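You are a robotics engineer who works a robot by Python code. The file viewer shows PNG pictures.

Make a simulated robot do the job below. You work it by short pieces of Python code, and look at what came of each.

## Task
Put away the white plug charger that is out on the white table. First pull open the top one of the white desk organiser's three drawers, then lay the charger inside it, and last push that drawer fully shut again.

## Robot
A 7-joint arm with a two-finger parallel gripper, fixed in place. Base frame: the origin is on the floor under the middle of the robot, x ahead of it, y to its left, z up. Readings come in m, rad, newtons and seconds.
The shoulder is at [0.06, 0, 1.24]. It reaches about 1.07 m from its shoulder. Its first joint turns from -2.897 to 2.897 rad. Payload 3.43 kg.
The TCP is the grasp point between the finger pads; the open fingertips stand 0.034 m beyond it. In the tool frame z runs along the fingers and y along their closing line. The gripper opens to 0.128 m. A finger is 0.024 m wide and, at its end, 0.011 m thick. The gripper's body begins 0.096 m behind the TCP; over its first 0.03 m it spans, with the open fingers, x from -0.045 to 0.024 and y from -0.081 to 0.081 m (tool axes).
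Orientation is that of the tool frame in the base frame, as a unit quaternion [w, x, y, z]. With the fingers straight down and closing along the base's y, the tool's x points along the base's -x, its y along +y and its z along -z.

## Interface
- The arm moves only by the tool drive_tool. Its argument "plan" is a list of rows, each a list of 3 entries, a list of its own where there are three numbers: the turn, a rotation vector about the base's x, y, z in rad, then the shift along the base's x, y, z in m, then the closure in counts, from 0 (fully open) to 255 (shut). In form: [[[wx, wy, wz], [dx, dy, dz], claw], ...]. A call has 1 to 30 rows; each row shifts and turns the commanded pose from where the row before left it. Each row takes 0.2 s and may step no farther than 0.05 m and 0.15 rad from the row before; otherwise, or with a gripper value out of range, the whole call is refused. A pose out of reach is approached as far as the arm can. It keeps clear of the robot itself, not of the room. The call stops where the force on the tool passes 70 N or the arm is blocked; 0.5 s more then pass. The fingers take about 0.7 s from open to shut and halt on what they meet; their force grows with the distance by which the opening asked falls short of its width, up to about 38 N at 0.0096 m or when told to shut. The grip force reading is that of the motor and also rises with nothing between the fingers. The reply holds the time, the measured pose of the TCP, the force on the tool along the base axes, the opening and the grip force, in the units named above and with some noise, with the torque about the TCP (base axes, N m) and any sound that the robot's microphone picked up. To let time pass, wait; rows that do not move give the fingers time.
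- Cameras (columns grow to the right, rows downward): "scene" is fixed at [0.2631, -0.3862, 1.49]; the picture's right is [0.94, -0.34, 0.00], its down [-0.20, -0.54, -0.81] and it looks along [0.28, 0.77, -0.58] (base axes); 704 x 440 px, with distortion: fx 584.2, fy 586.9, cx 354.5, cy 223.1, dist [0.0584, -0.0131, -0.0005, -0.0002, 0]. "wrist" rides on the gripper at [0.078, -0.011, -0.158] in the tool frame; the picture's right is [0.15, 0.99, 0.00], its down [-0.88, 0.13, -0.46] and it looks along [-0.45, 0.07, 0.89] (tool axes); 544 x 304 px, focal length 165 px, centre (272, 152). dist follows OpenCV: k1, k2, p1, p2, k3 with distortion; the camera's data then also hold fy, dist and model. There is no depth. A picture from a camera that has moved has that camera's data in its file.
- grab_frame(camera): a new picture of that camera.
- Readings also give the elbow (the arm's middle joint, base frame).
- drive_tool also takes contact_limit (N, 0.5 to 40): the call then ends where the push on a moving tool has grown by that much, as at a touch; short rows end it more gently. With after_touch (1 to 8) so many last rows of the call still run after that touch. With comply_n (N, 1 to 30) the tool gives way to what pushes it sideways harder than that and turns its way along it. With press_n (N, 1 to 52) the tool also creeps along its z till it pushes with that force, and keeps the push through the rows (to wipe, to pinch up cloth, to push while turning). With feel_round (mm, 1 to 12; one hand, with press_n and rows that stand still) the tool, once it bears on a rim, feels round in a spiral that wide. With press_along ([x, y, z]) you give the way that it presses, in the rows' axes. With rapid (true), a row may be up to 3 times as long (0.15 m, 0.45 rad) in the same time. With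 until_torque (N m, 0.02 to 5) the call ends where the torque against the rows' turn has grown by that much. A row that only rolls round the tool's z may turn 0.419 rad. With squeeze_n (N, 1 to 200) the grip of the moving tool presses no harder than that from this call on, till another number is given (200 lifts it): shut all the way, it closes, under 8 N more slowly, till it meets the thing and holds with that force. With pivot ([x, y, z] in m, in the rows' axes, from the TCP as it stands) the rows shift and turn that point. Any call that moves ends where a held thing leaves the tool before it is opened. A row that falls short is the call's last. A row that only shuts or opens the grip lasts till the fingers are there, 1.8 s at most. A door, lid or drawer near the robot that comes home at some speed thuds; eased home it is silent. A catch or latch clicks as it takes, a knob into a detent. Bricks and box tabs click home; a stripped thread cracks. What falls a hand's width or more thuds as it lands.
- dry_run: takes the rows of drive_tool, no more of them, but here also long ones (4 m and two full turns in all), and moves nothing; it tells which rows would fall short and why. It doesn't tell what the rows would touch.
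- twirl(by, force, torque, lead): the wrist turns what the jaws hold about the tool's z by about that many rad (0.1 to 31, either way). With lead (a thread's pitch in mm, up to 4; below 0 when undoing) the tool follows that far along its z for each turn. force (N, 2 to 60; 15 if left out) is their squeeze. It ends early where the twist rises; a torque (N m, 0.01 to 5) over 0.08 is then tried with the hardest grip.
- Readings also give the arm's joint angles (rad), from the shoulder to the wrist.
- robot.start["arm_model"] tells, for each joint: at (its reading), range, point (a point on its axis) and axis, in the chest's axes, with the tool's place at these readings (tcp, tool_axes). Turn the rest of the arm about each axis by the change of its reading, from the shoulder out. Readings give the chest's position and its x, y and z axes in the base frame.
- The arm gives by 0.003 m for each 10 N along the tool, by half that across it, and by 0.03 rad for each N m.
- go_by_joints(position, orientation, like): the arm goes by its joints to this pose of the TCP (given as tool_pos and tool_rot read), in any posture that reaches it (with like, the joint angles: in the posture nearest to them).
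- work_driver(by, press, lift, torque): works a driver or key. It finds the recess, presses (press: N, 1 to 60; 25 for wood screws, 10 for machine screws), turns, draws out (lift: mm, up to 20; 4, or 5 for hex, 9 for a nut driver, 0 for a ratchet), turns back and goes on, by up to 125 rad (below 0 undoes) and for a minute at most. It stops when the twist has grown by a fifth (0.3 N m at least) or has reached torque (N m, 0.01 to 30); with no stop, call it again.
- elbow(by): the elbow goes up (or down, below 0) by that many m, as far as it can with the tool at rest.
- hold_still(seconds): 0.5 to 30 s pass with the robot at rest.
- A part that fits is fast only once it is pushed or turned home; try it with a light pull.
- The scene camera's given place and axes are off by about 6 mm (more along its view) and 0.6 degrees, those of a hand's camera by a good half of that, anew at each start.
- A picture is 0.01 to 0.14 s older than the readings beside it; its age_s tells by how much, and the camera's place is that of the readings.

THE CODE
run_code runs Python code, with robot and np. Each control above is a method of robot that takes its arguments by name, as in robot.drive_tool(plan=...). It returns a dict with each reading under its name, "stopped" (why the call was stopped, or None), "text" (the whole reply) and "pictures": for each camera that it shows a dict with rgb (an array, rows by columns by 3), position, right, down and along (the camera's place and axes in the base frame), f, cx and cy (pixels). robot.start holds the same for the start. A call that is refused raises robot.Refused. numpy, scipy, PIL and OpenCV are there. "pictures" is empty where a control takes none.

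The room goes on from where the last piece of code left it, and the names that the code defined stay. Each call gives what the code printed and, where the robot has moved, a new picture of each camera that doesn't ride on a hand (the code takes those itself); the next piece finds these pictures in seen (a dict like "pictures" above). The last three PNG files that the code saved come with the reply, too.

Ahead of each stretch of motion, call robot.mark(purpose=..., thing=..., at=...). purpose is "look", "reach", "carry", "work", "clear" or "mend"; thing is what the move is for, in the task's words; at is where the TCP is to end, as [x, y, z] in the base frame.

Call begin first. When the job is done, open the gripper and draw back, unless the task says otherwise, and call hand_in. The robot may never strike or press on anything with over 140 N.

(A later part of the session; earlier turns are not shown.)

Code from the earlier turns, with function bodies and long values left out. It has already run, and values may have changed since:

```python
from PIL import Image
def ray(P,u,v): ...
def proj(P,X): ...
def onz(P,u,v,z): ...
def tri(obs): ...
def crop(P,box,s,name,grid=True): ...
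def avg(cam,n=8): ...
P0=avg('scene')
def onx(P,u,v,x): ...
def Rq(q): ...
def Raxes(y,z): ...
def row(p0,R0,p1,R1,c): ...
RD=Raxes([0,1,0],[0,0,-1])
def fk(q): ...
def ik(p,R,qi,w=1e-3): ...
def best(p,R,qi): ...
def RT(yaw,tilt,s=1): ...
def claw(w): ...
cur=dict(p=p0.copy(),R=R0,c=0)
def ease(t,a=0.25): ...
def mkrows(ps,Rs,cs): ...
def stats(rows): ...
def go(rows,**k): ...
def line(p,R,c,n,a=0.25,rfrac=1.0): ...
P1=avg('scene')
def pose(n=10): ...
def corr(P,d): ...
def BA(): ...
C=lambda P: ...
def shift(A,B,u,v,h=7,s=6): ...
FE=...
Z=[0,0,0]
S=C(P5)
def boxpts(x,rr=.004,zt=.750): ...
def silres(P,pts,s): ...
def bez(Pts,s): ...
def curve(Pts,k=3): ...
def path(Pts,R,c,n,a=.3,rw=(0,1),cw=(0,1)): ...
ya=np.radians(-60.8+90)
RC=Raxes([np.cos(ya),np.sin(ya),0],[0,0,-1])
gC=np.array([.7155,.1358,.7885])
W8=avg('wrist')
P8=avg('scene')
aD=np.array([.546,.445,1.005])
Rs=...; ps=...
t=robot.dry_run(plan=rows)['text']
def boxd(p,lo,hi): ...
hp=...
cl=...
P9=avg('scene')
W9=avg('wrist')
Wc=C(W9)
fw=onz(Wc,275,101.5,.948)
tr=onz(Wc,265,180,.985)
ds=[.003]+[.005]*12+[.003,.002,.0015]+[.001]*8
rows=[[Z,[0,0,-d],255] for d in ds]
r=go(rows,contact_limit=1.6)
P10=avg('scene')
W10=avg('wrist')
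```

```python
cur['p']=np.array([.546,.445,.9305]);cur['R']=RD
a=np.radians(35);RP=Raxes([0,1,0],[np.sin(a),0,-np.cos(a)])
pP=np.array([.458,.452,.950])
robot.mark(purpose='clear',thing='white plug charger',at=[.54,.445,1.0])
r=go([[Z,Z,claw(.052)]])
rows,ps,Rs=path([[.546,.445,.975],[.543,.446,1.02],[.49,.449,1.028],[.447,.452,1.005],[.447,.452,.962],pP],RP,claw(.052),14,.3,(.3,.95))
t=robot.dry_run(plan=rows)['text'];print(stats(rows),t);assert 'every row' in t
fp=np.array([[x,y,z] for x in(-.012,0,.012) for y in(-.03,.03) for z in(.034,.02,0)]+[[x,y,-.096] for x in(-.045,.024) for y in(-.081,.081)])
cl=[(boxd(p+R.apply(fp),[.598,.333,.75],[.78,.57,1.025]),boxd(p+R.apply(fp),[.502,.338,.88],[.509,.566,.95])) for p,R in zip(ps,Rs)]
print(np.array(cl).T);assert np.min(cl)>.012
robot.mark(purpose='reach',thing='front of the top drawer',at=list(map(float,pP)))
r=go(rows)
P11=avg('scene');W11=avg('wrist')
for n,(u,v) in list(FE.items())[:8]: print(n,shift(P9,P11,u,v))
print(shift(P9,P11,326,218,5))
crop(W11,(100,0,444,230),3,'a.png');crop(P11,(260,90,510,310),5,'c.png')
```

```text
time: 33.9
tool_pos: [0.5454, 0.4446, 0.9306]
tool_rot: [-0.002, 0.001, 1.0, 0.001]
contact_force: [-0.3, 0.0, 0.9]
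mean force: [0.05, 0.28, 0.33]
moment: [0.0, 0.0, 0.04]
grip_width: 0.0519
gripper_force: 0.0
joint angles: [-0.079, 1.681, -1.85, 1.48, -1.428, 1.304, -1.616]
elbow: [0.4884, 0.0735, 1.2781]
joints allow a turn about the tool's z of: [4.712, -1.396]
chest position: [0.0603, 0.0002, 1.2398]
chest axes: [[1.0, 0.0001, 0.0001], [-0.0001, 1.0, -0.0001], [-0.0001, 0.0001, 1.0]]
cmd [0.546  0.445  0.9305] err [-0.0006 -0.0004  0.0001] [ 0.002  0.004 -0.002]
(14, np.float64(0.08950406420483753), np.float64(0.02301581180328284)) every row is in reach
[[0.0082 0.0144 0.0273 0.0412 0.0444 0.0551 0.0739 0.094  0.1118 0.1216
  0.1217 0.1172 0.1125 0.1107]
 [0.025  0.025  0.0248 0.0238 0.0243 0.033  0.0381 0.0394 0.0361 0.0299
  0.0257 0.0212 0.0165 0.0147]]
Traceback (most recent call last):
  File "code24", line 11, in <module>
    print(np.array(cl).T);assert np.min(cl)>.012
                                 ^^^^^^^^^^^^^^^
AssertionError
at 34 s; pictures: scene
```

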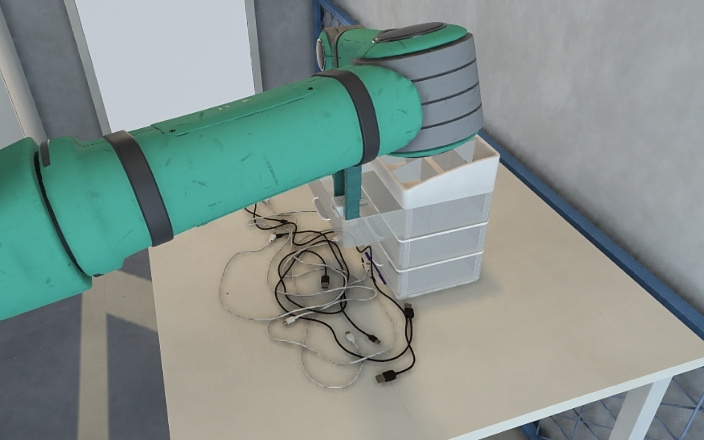

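```python
robot.mark(purpose='reach',thing='front of the top drawer',at=list(map(float,pP)))
r=go(rows)
P11=avg('scene');W11=avg('wrist')
for n,(u,v) in list(FE.items())[:8]: print(n,shift(P9,P11,u,v))
print(shift(P9,P11,326,218,5))
crop(W11,(100,0,444,230),3,'a.png');crop(P11,(260,90,510,310),5,'c.png')
```

```text
time: 37.1
tool_pos: [0.458, 0.4522, 0.9508]
tool_rot: [0.3, 0.003, 0.954, 0.001]
contact_force: [-0.2, 0.7, 0.5]
moment: [0.03, -0.01, -0.01]
grip_width: 0.0519
gripper_force: 0.1
joint angles: [-0.255, 1.834, -2.011, 1.962, -1.986, 1.447, -0.84]
elbow: [0.4607, 0.1408, 1.3358]
joints allow a turn about the tool's z of: [4.189, -2.269]
chest position: [0.0604, 0.0002, 1.2398]
chest axes: [[1.0, -0.0002, 0.0001], [0.0002, 1.0, -0.0001], [-0.0001, 0.0001, 1.0]]
cmd [0.458 0.452 0.95 ] err [0.     0.0002 0.0008] [ 0.0037  0.0015 -0.0051]
baseFR (array([0.1, 0. ]), 0.99)
baseBR (array([0., 0.]), 1.0)
s1FR (array([0., 0.]), 1.0)
s1BR (array([0., 0.]), 1.0)
s2FR (array([0.1, 0. ]), 1.0)
s2BR (array([0., 0.]), 1.0)
topFR (array([ 0.3, -0.1]), 0.99)
topBR (array([0., 0.]), 1.0)
(array([ 0.1, -0.2]), 0.98)
at 37 s; pictures: scene, a.png, c.png
```

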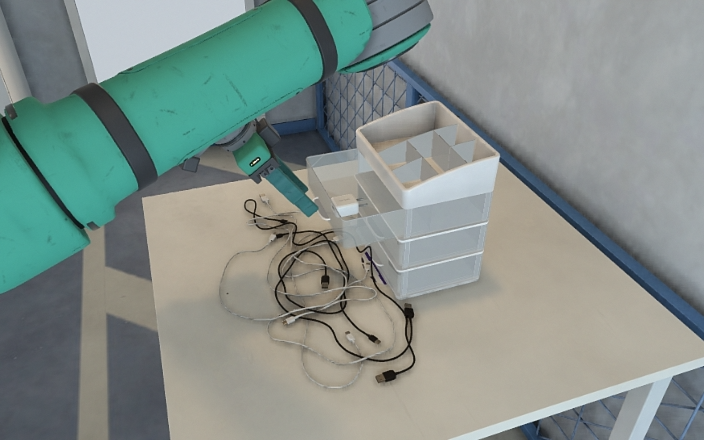

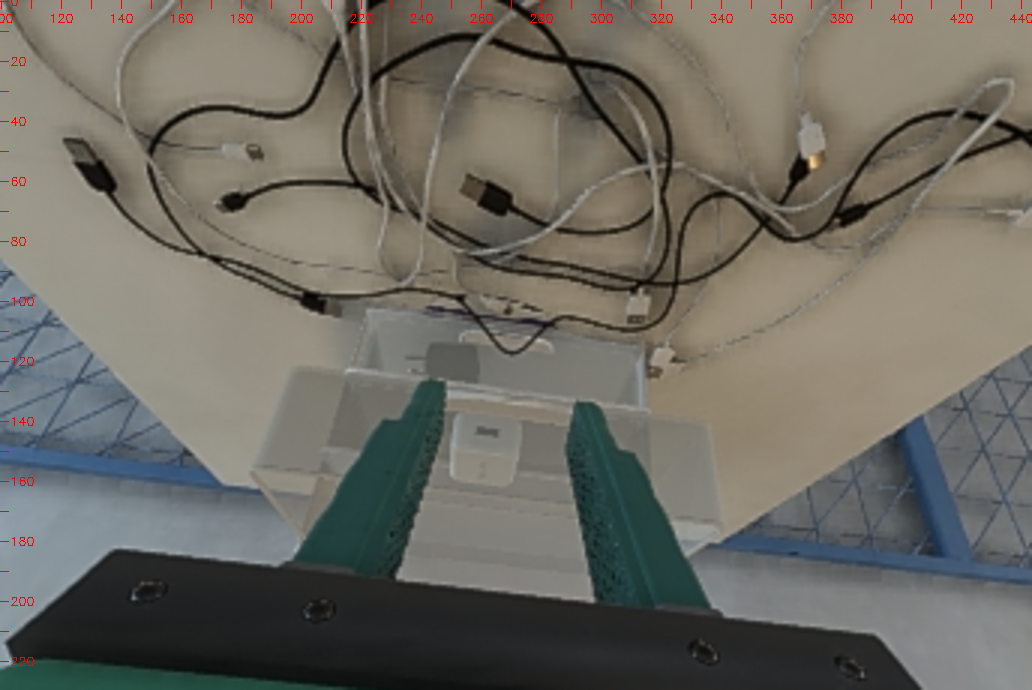

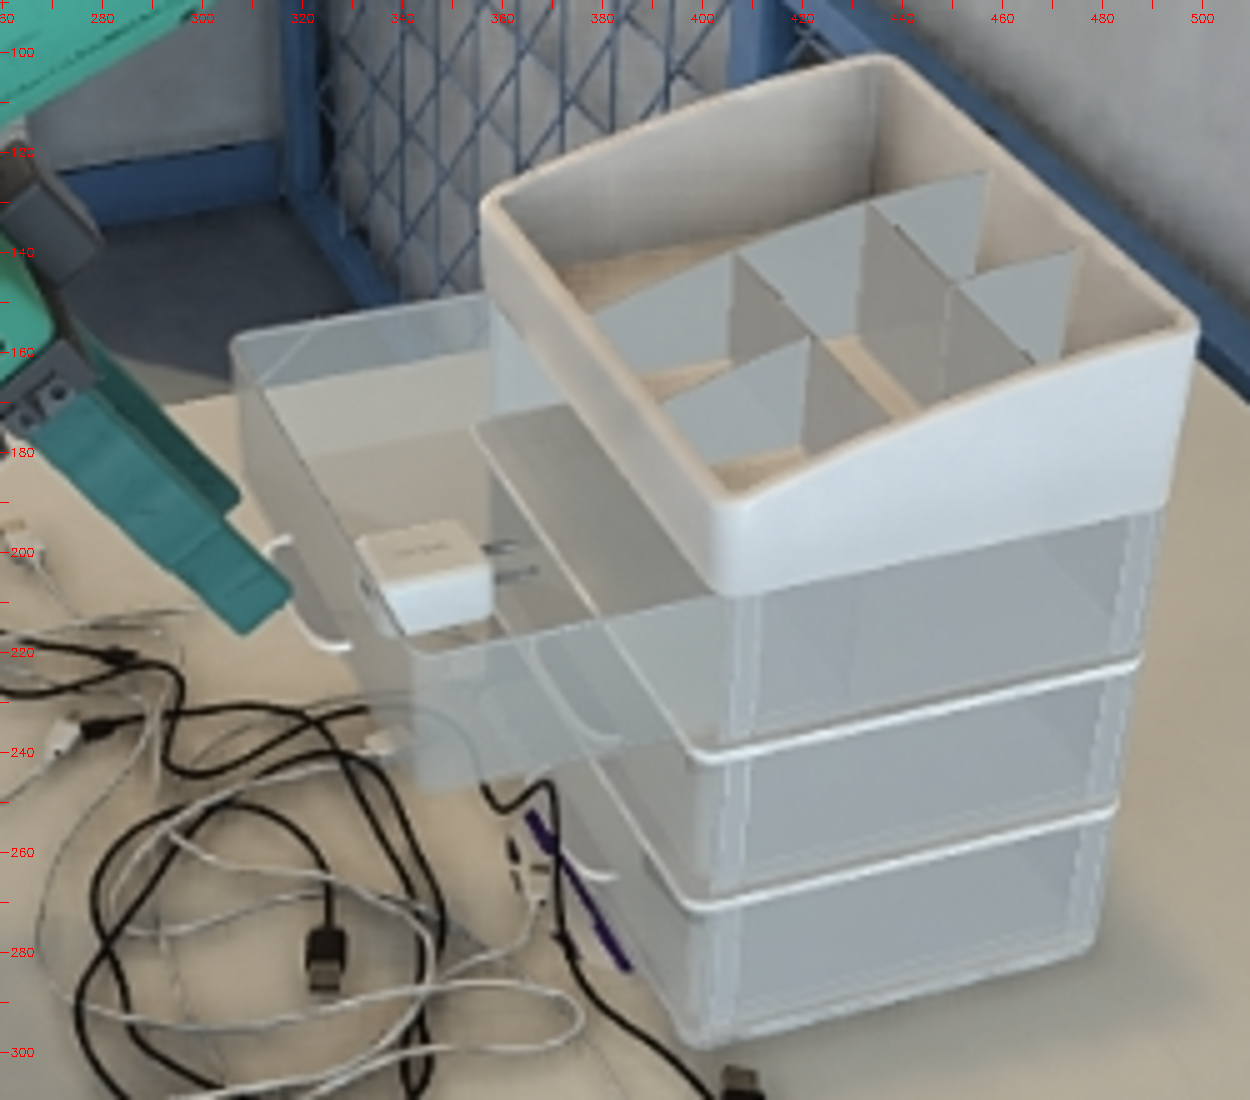

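```python
ds=[.003]+[.005]*21+[.004,.003,.002]+[.001]*8
print(cur['p'][0]+sum(ds))
rows=[[Z,[d,0,0],claw(.052)] for d in ds[:23]]+[[Z,[d,0,0],claw(.052)] for d in (.003,.0025,.0015,.0015,.0015,.0015,.0015)]
print(len(rows),cur['p'][0]+sum(x[1][0] for x in rows))
t=robot.dry_run(plan=rows)['text'];print(t);assert 'every row' in t
robot.mark(purpose='work',thing='top drawer of the white desk organiser (push shut)',at=[.582,.452,.95])
r=go(rows,contact_limit=2.2)
P12=avg('scene');W12=avg('wrist')
for n,(u,v) in list(FE.items())[:13]: print(n,shift(P11,P12,u,v),shift(P1,P12,u,v))
crop(W12,(100,0,444,230),3,'a.png');crop(P12,(320,90,510,310),6,'c.png')
```

```text
0.583
30 0.583
every row is in reach
time: 43.6
tool_pos: [0.5794, 0.4528, 0.9488]
tool_rot: [0.3, 0.003, 0.954, 0.001]
contact_force: [-0.3, 0.0, 0.6]
moment: [-0.01, 0.01, 0.01]
grip_width: 0.0519
gripper_force: 0.0
joint angles: [-0.171, 1.82, -2.037, 1.735, -1.997, 1.295, -1.1]
elbow: [0.4732, 0.1085, 1.3272]
joints allow a turn about the tool's z of: [4.712, -1.92]
chest position: [0.0603, 0.0002, 1.2398]
chest axes: [[1.0, -0.0002, 0.0001], [0.0002, 1.0, -0.0001], [-0.0001, 0.0001, 1.0]]
heard: thud
stopped in row 30: the force on the tool changed by as much as was asked; the commanded pose now lies on the row's line, as far along as the tool got
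cmd [0.5794 0.4528 0.9488] err [0. 0. 0.] [0. 0. 0.]
baseFR (array([ 0. , -0.1]), 0.99) (array([0.6, 0.4]), 0.98)
baseBR (array([0.3, 0. ]), 0.99) (array([ 0.9, -0.1]), 0.99)
s1FR (array([ 0.2, -0.2]), 0.98) (array([0.9, 0.1]), 0.96)
s1BR (array([0.1, 0. ]), 0.99) (array([ 0.9, -0.1]), 0.99)
s2FR (array([ 0. , -0.1]), 0.94) (array([1.2, 0.1]), 0.98)
s2BR (array([0.2, 0. ]), 0.99) (array([ 1. , -0.1]), 0.99)
topFR (array([0.2, 0.1]), 0.99) (array([1.1, 0.3]), 0.99)
topBR (array([0.2, 0. ]), 1.0) (array([0.9, 0. ]), 0.99)
topFL (array([ 0.2, -0.1]), 0.98) (array([0.4, 0.2]), 0.97)
topBL (array([0.4, 0. ]), 1.0) (array([0.4, 0. ]), 0.99)
h1 (array([-4.9, -5.9]), 0.55) (array([0.9, 0.2]), 0.91)
h2 (array([0.1, 0. ]), 0.75) (array([0.8, 0.3]), 0.96)
h3 (array([ 0.1, -0.1]), 0.98) (array([0.2, 0. ]), 0.98)
at 44 s; pictures: scene, a.png, c.png
```

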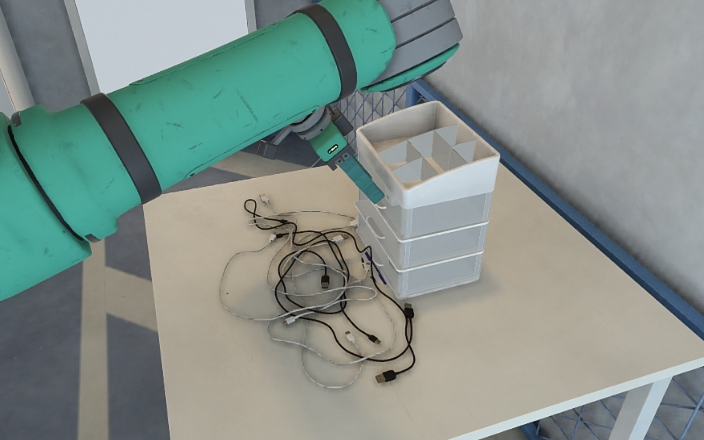

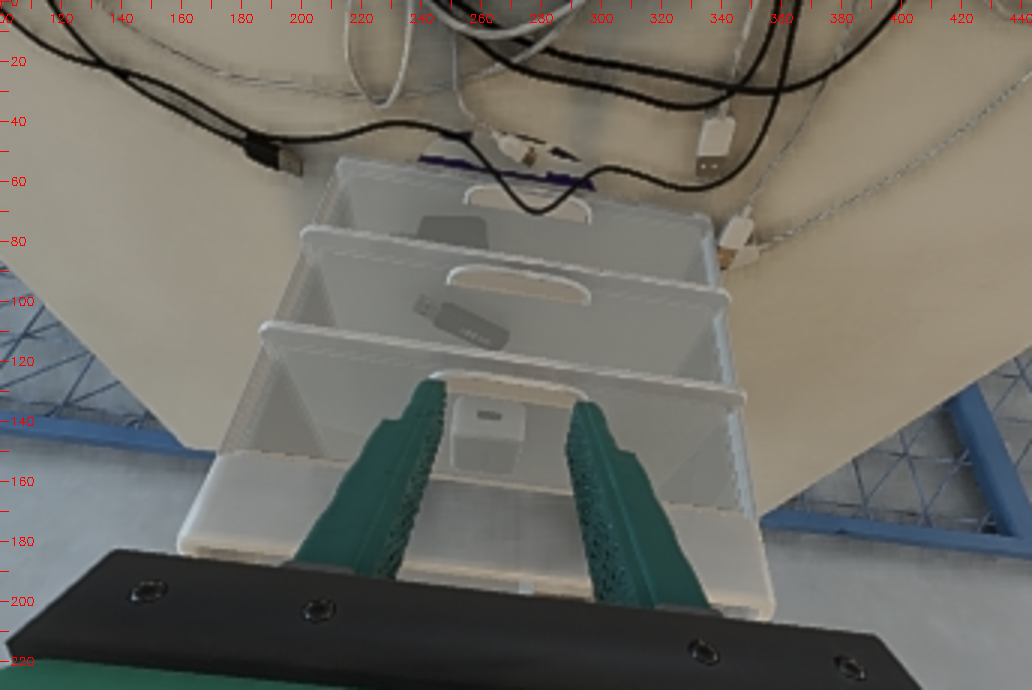

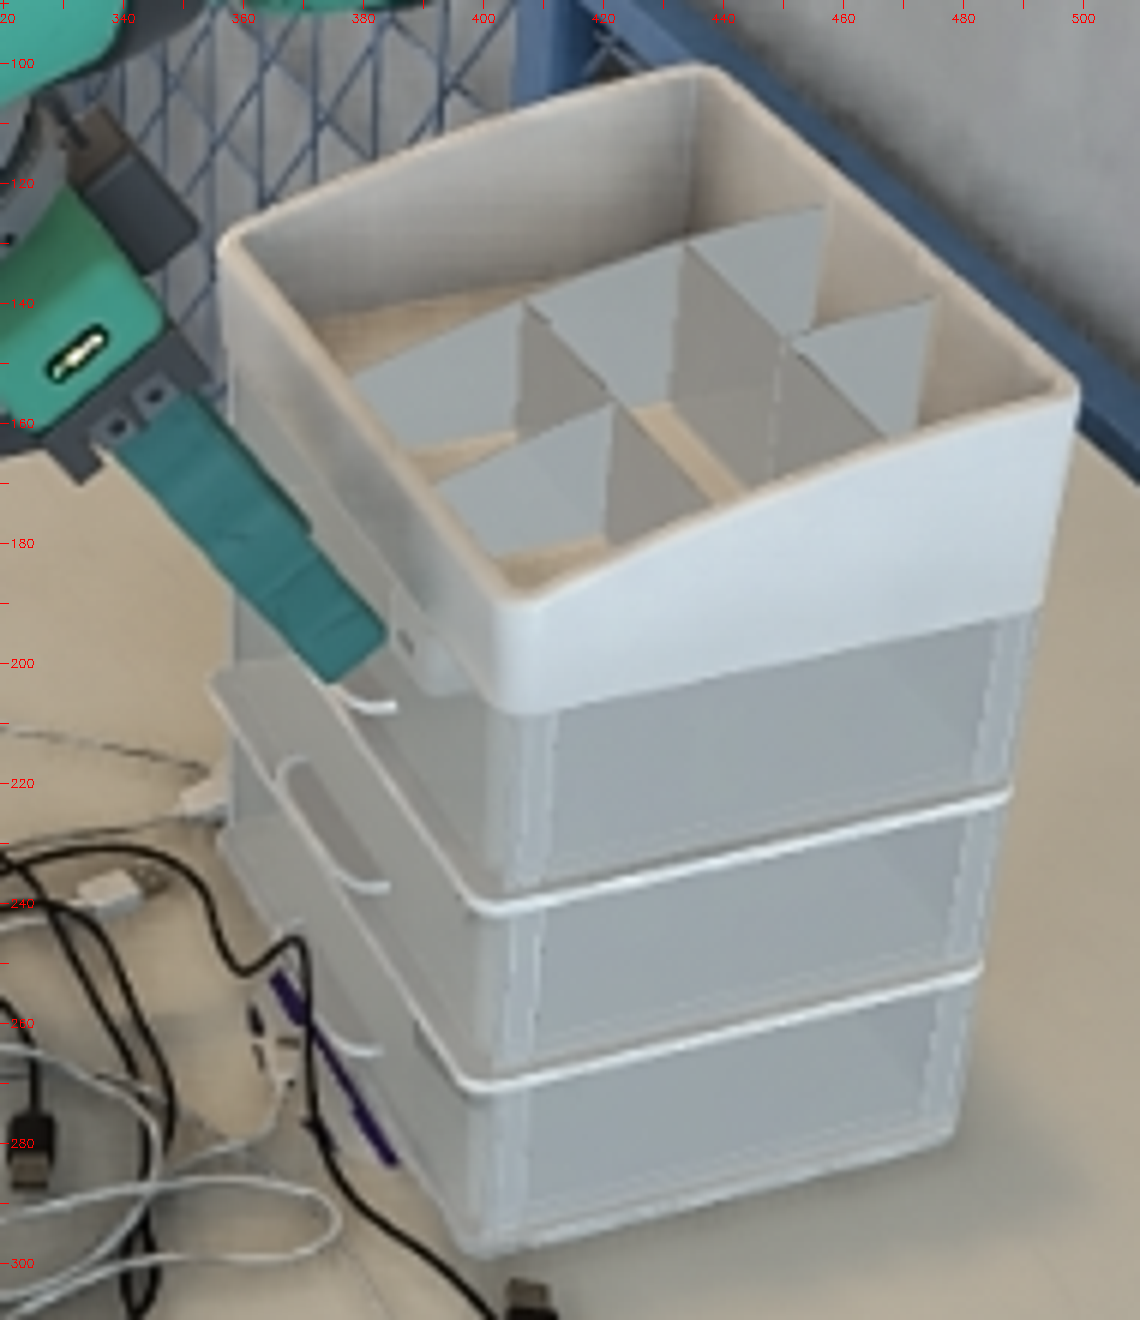

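```python
cur['R']=RP
end=np.array([.44,.452,1.04])
rows,ps,Rs=path([[.54,.452,.955],[.48,.452,.99],end],RP,0,9,.35,cw=(.25,.9))
t=robot.dry_run(plan=rows)['text'];print(stats(rows),t);assert 'every row' in t
robot.mark(purpose='clear',thing='top drawer of the white desk organiser',at=list(map(float,end)))
r=go(rows)
P13=avg('scene');W13=avg('wrist')
for n,(u,v) in FE.items(): print(n,shift(P0,P13,u,v))
print('hL',shift(P0,P13,368,189,5))
crop(W13,(140,40,400,220),4,'a.png')
Image.fromarray(np.hstack([P0['rgb'][90:400,210:550],P13['rgb'][90:400,210:550]])).resize((1360,620),Image.LANCZOS).save('b.png')
crop(P13,(345,150,425,310),7,'c.png')
```

```text
(9, np.float64(1.1102230246251565e-16), np.float64(0.02900055858510086)) every row is in reach
time: 45.6
tool_pos: [0.4391, 0.4506, 1.0417]
tool_rot: [0.301, -0.002, 0.954, 0.004]
contact_force: [0.7, -0.1, 0.4]
moment: [0.01, -0.02, 0.0]
grip_width: 0.1262
gripper_force: 0.0
joint angles: [-0.206, 1.923, -1.831, 2.016, -1.859, 1.552, -0.906]
elbow: [0.4538, 0.1238, 1.3775]
joints allow a turn about the tool's z of: [4.014, -1.92]
chest position: [0.0602, 0.0002, 1.2398]
chest axes: [[1.0, 0.0001, 0.0001], [-0.0001, 1.0, -0.0001], [-0.0001, 0.0001, 1.0]]
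cmd [0.44  0.452 1.04 ] err [-0.0009 -0.0014  0.0017] [ 0.0064 -0.0004  0.0062]
baseFR (array([0.6, 0.4]), 0.98)
baseBR (array([ 0.9, -0.1]), 0.99)
s1FR (array([0.9, 0.1]), 0.97)
s1BR (array([ 1. , -0.1]), 0.99)
s2FR (array([1.2, 0.2]), 0.98)
s2BR (array([ 1. , -0.1]), 0.99)
topFR (array([1.2, 0.2]), 1.0)
topBR (array([0.9, 0. ]), 0.99)
topFL (array([0.4, 0.1]), 0.98)
topBL (array([0.4, 0. ]), 0.99)
h1 (array([0.8, 0. ]), 0.98)
h2 (array([0.8, 0.2]), 0.96)
h3 (array([0.2, 0. ]), 0.98)
charger (array([ 3.3, -0.5]), 0.51)
usb (array([0., 0.]), 1.0)
hL (array([0.8, 0.3]), 0.97)
at 46 s; pictures: scene, a.png, b.png, c.png
```

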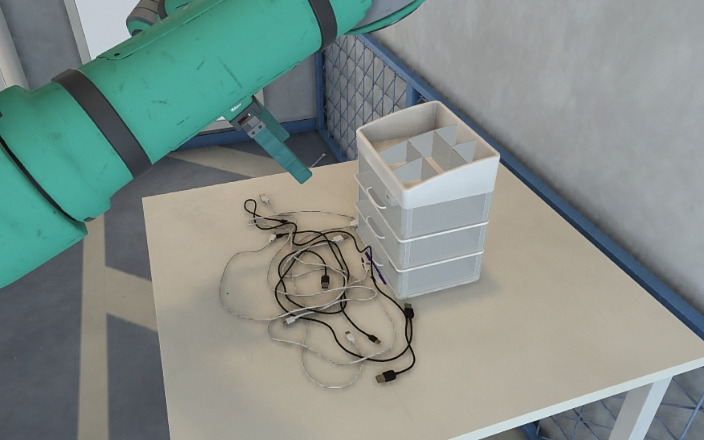

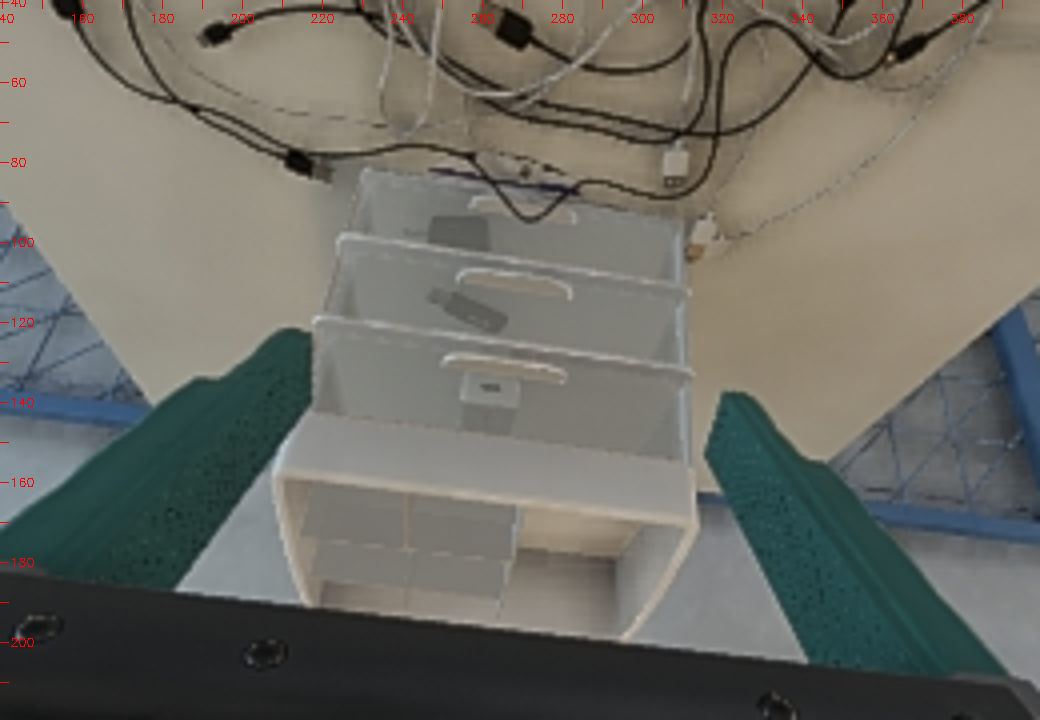

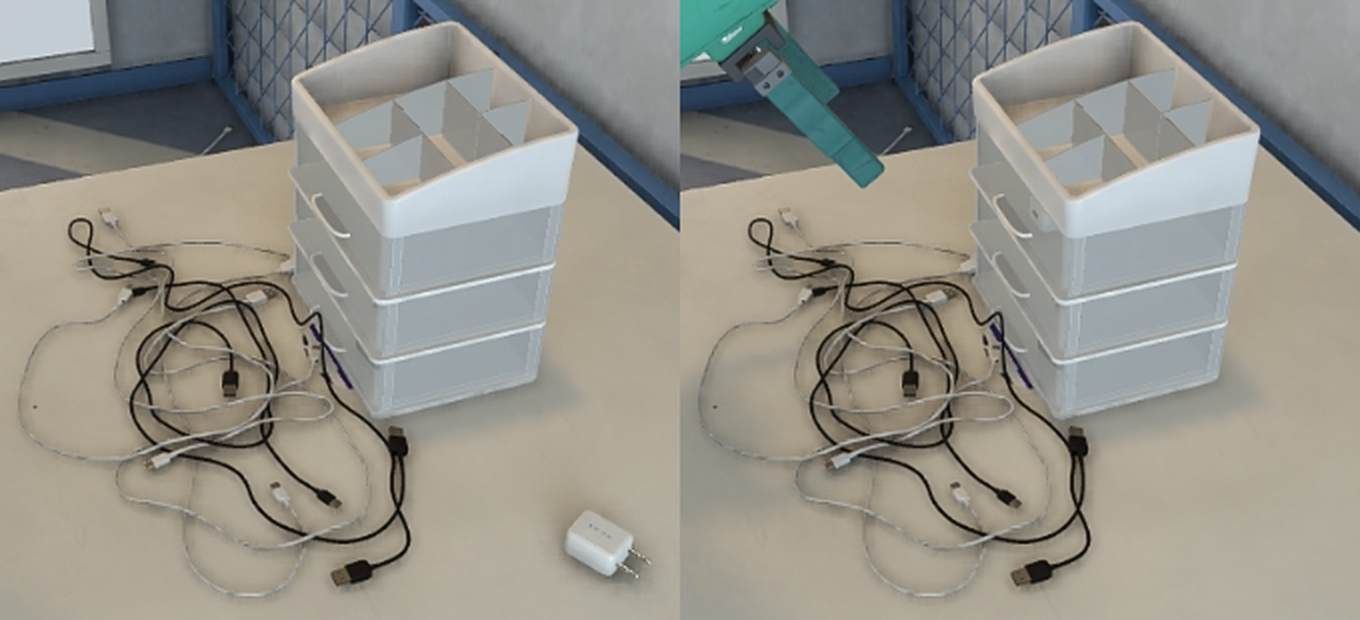

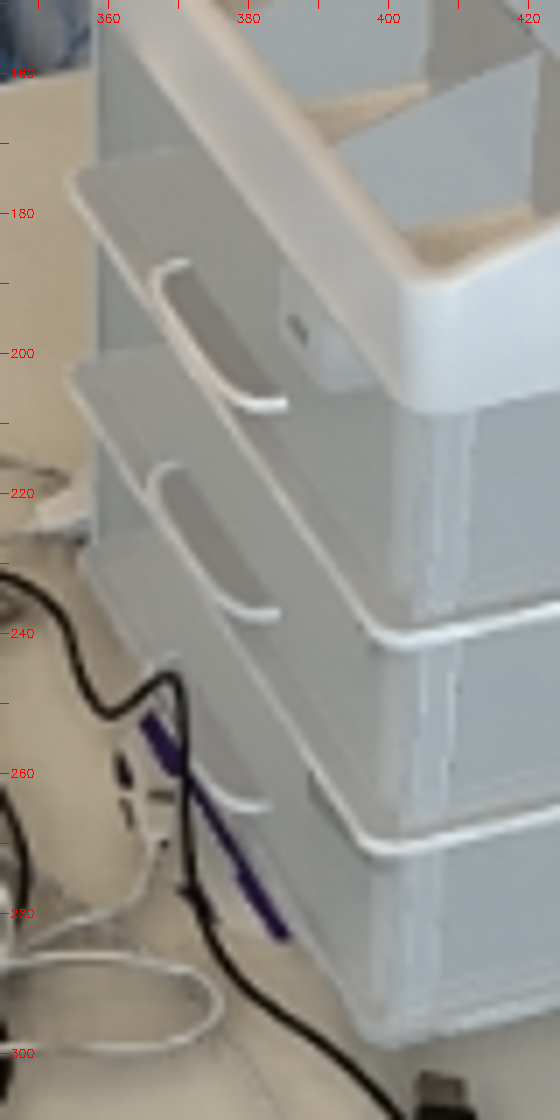

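Request:
hand_in()

```text
Handed in.
```

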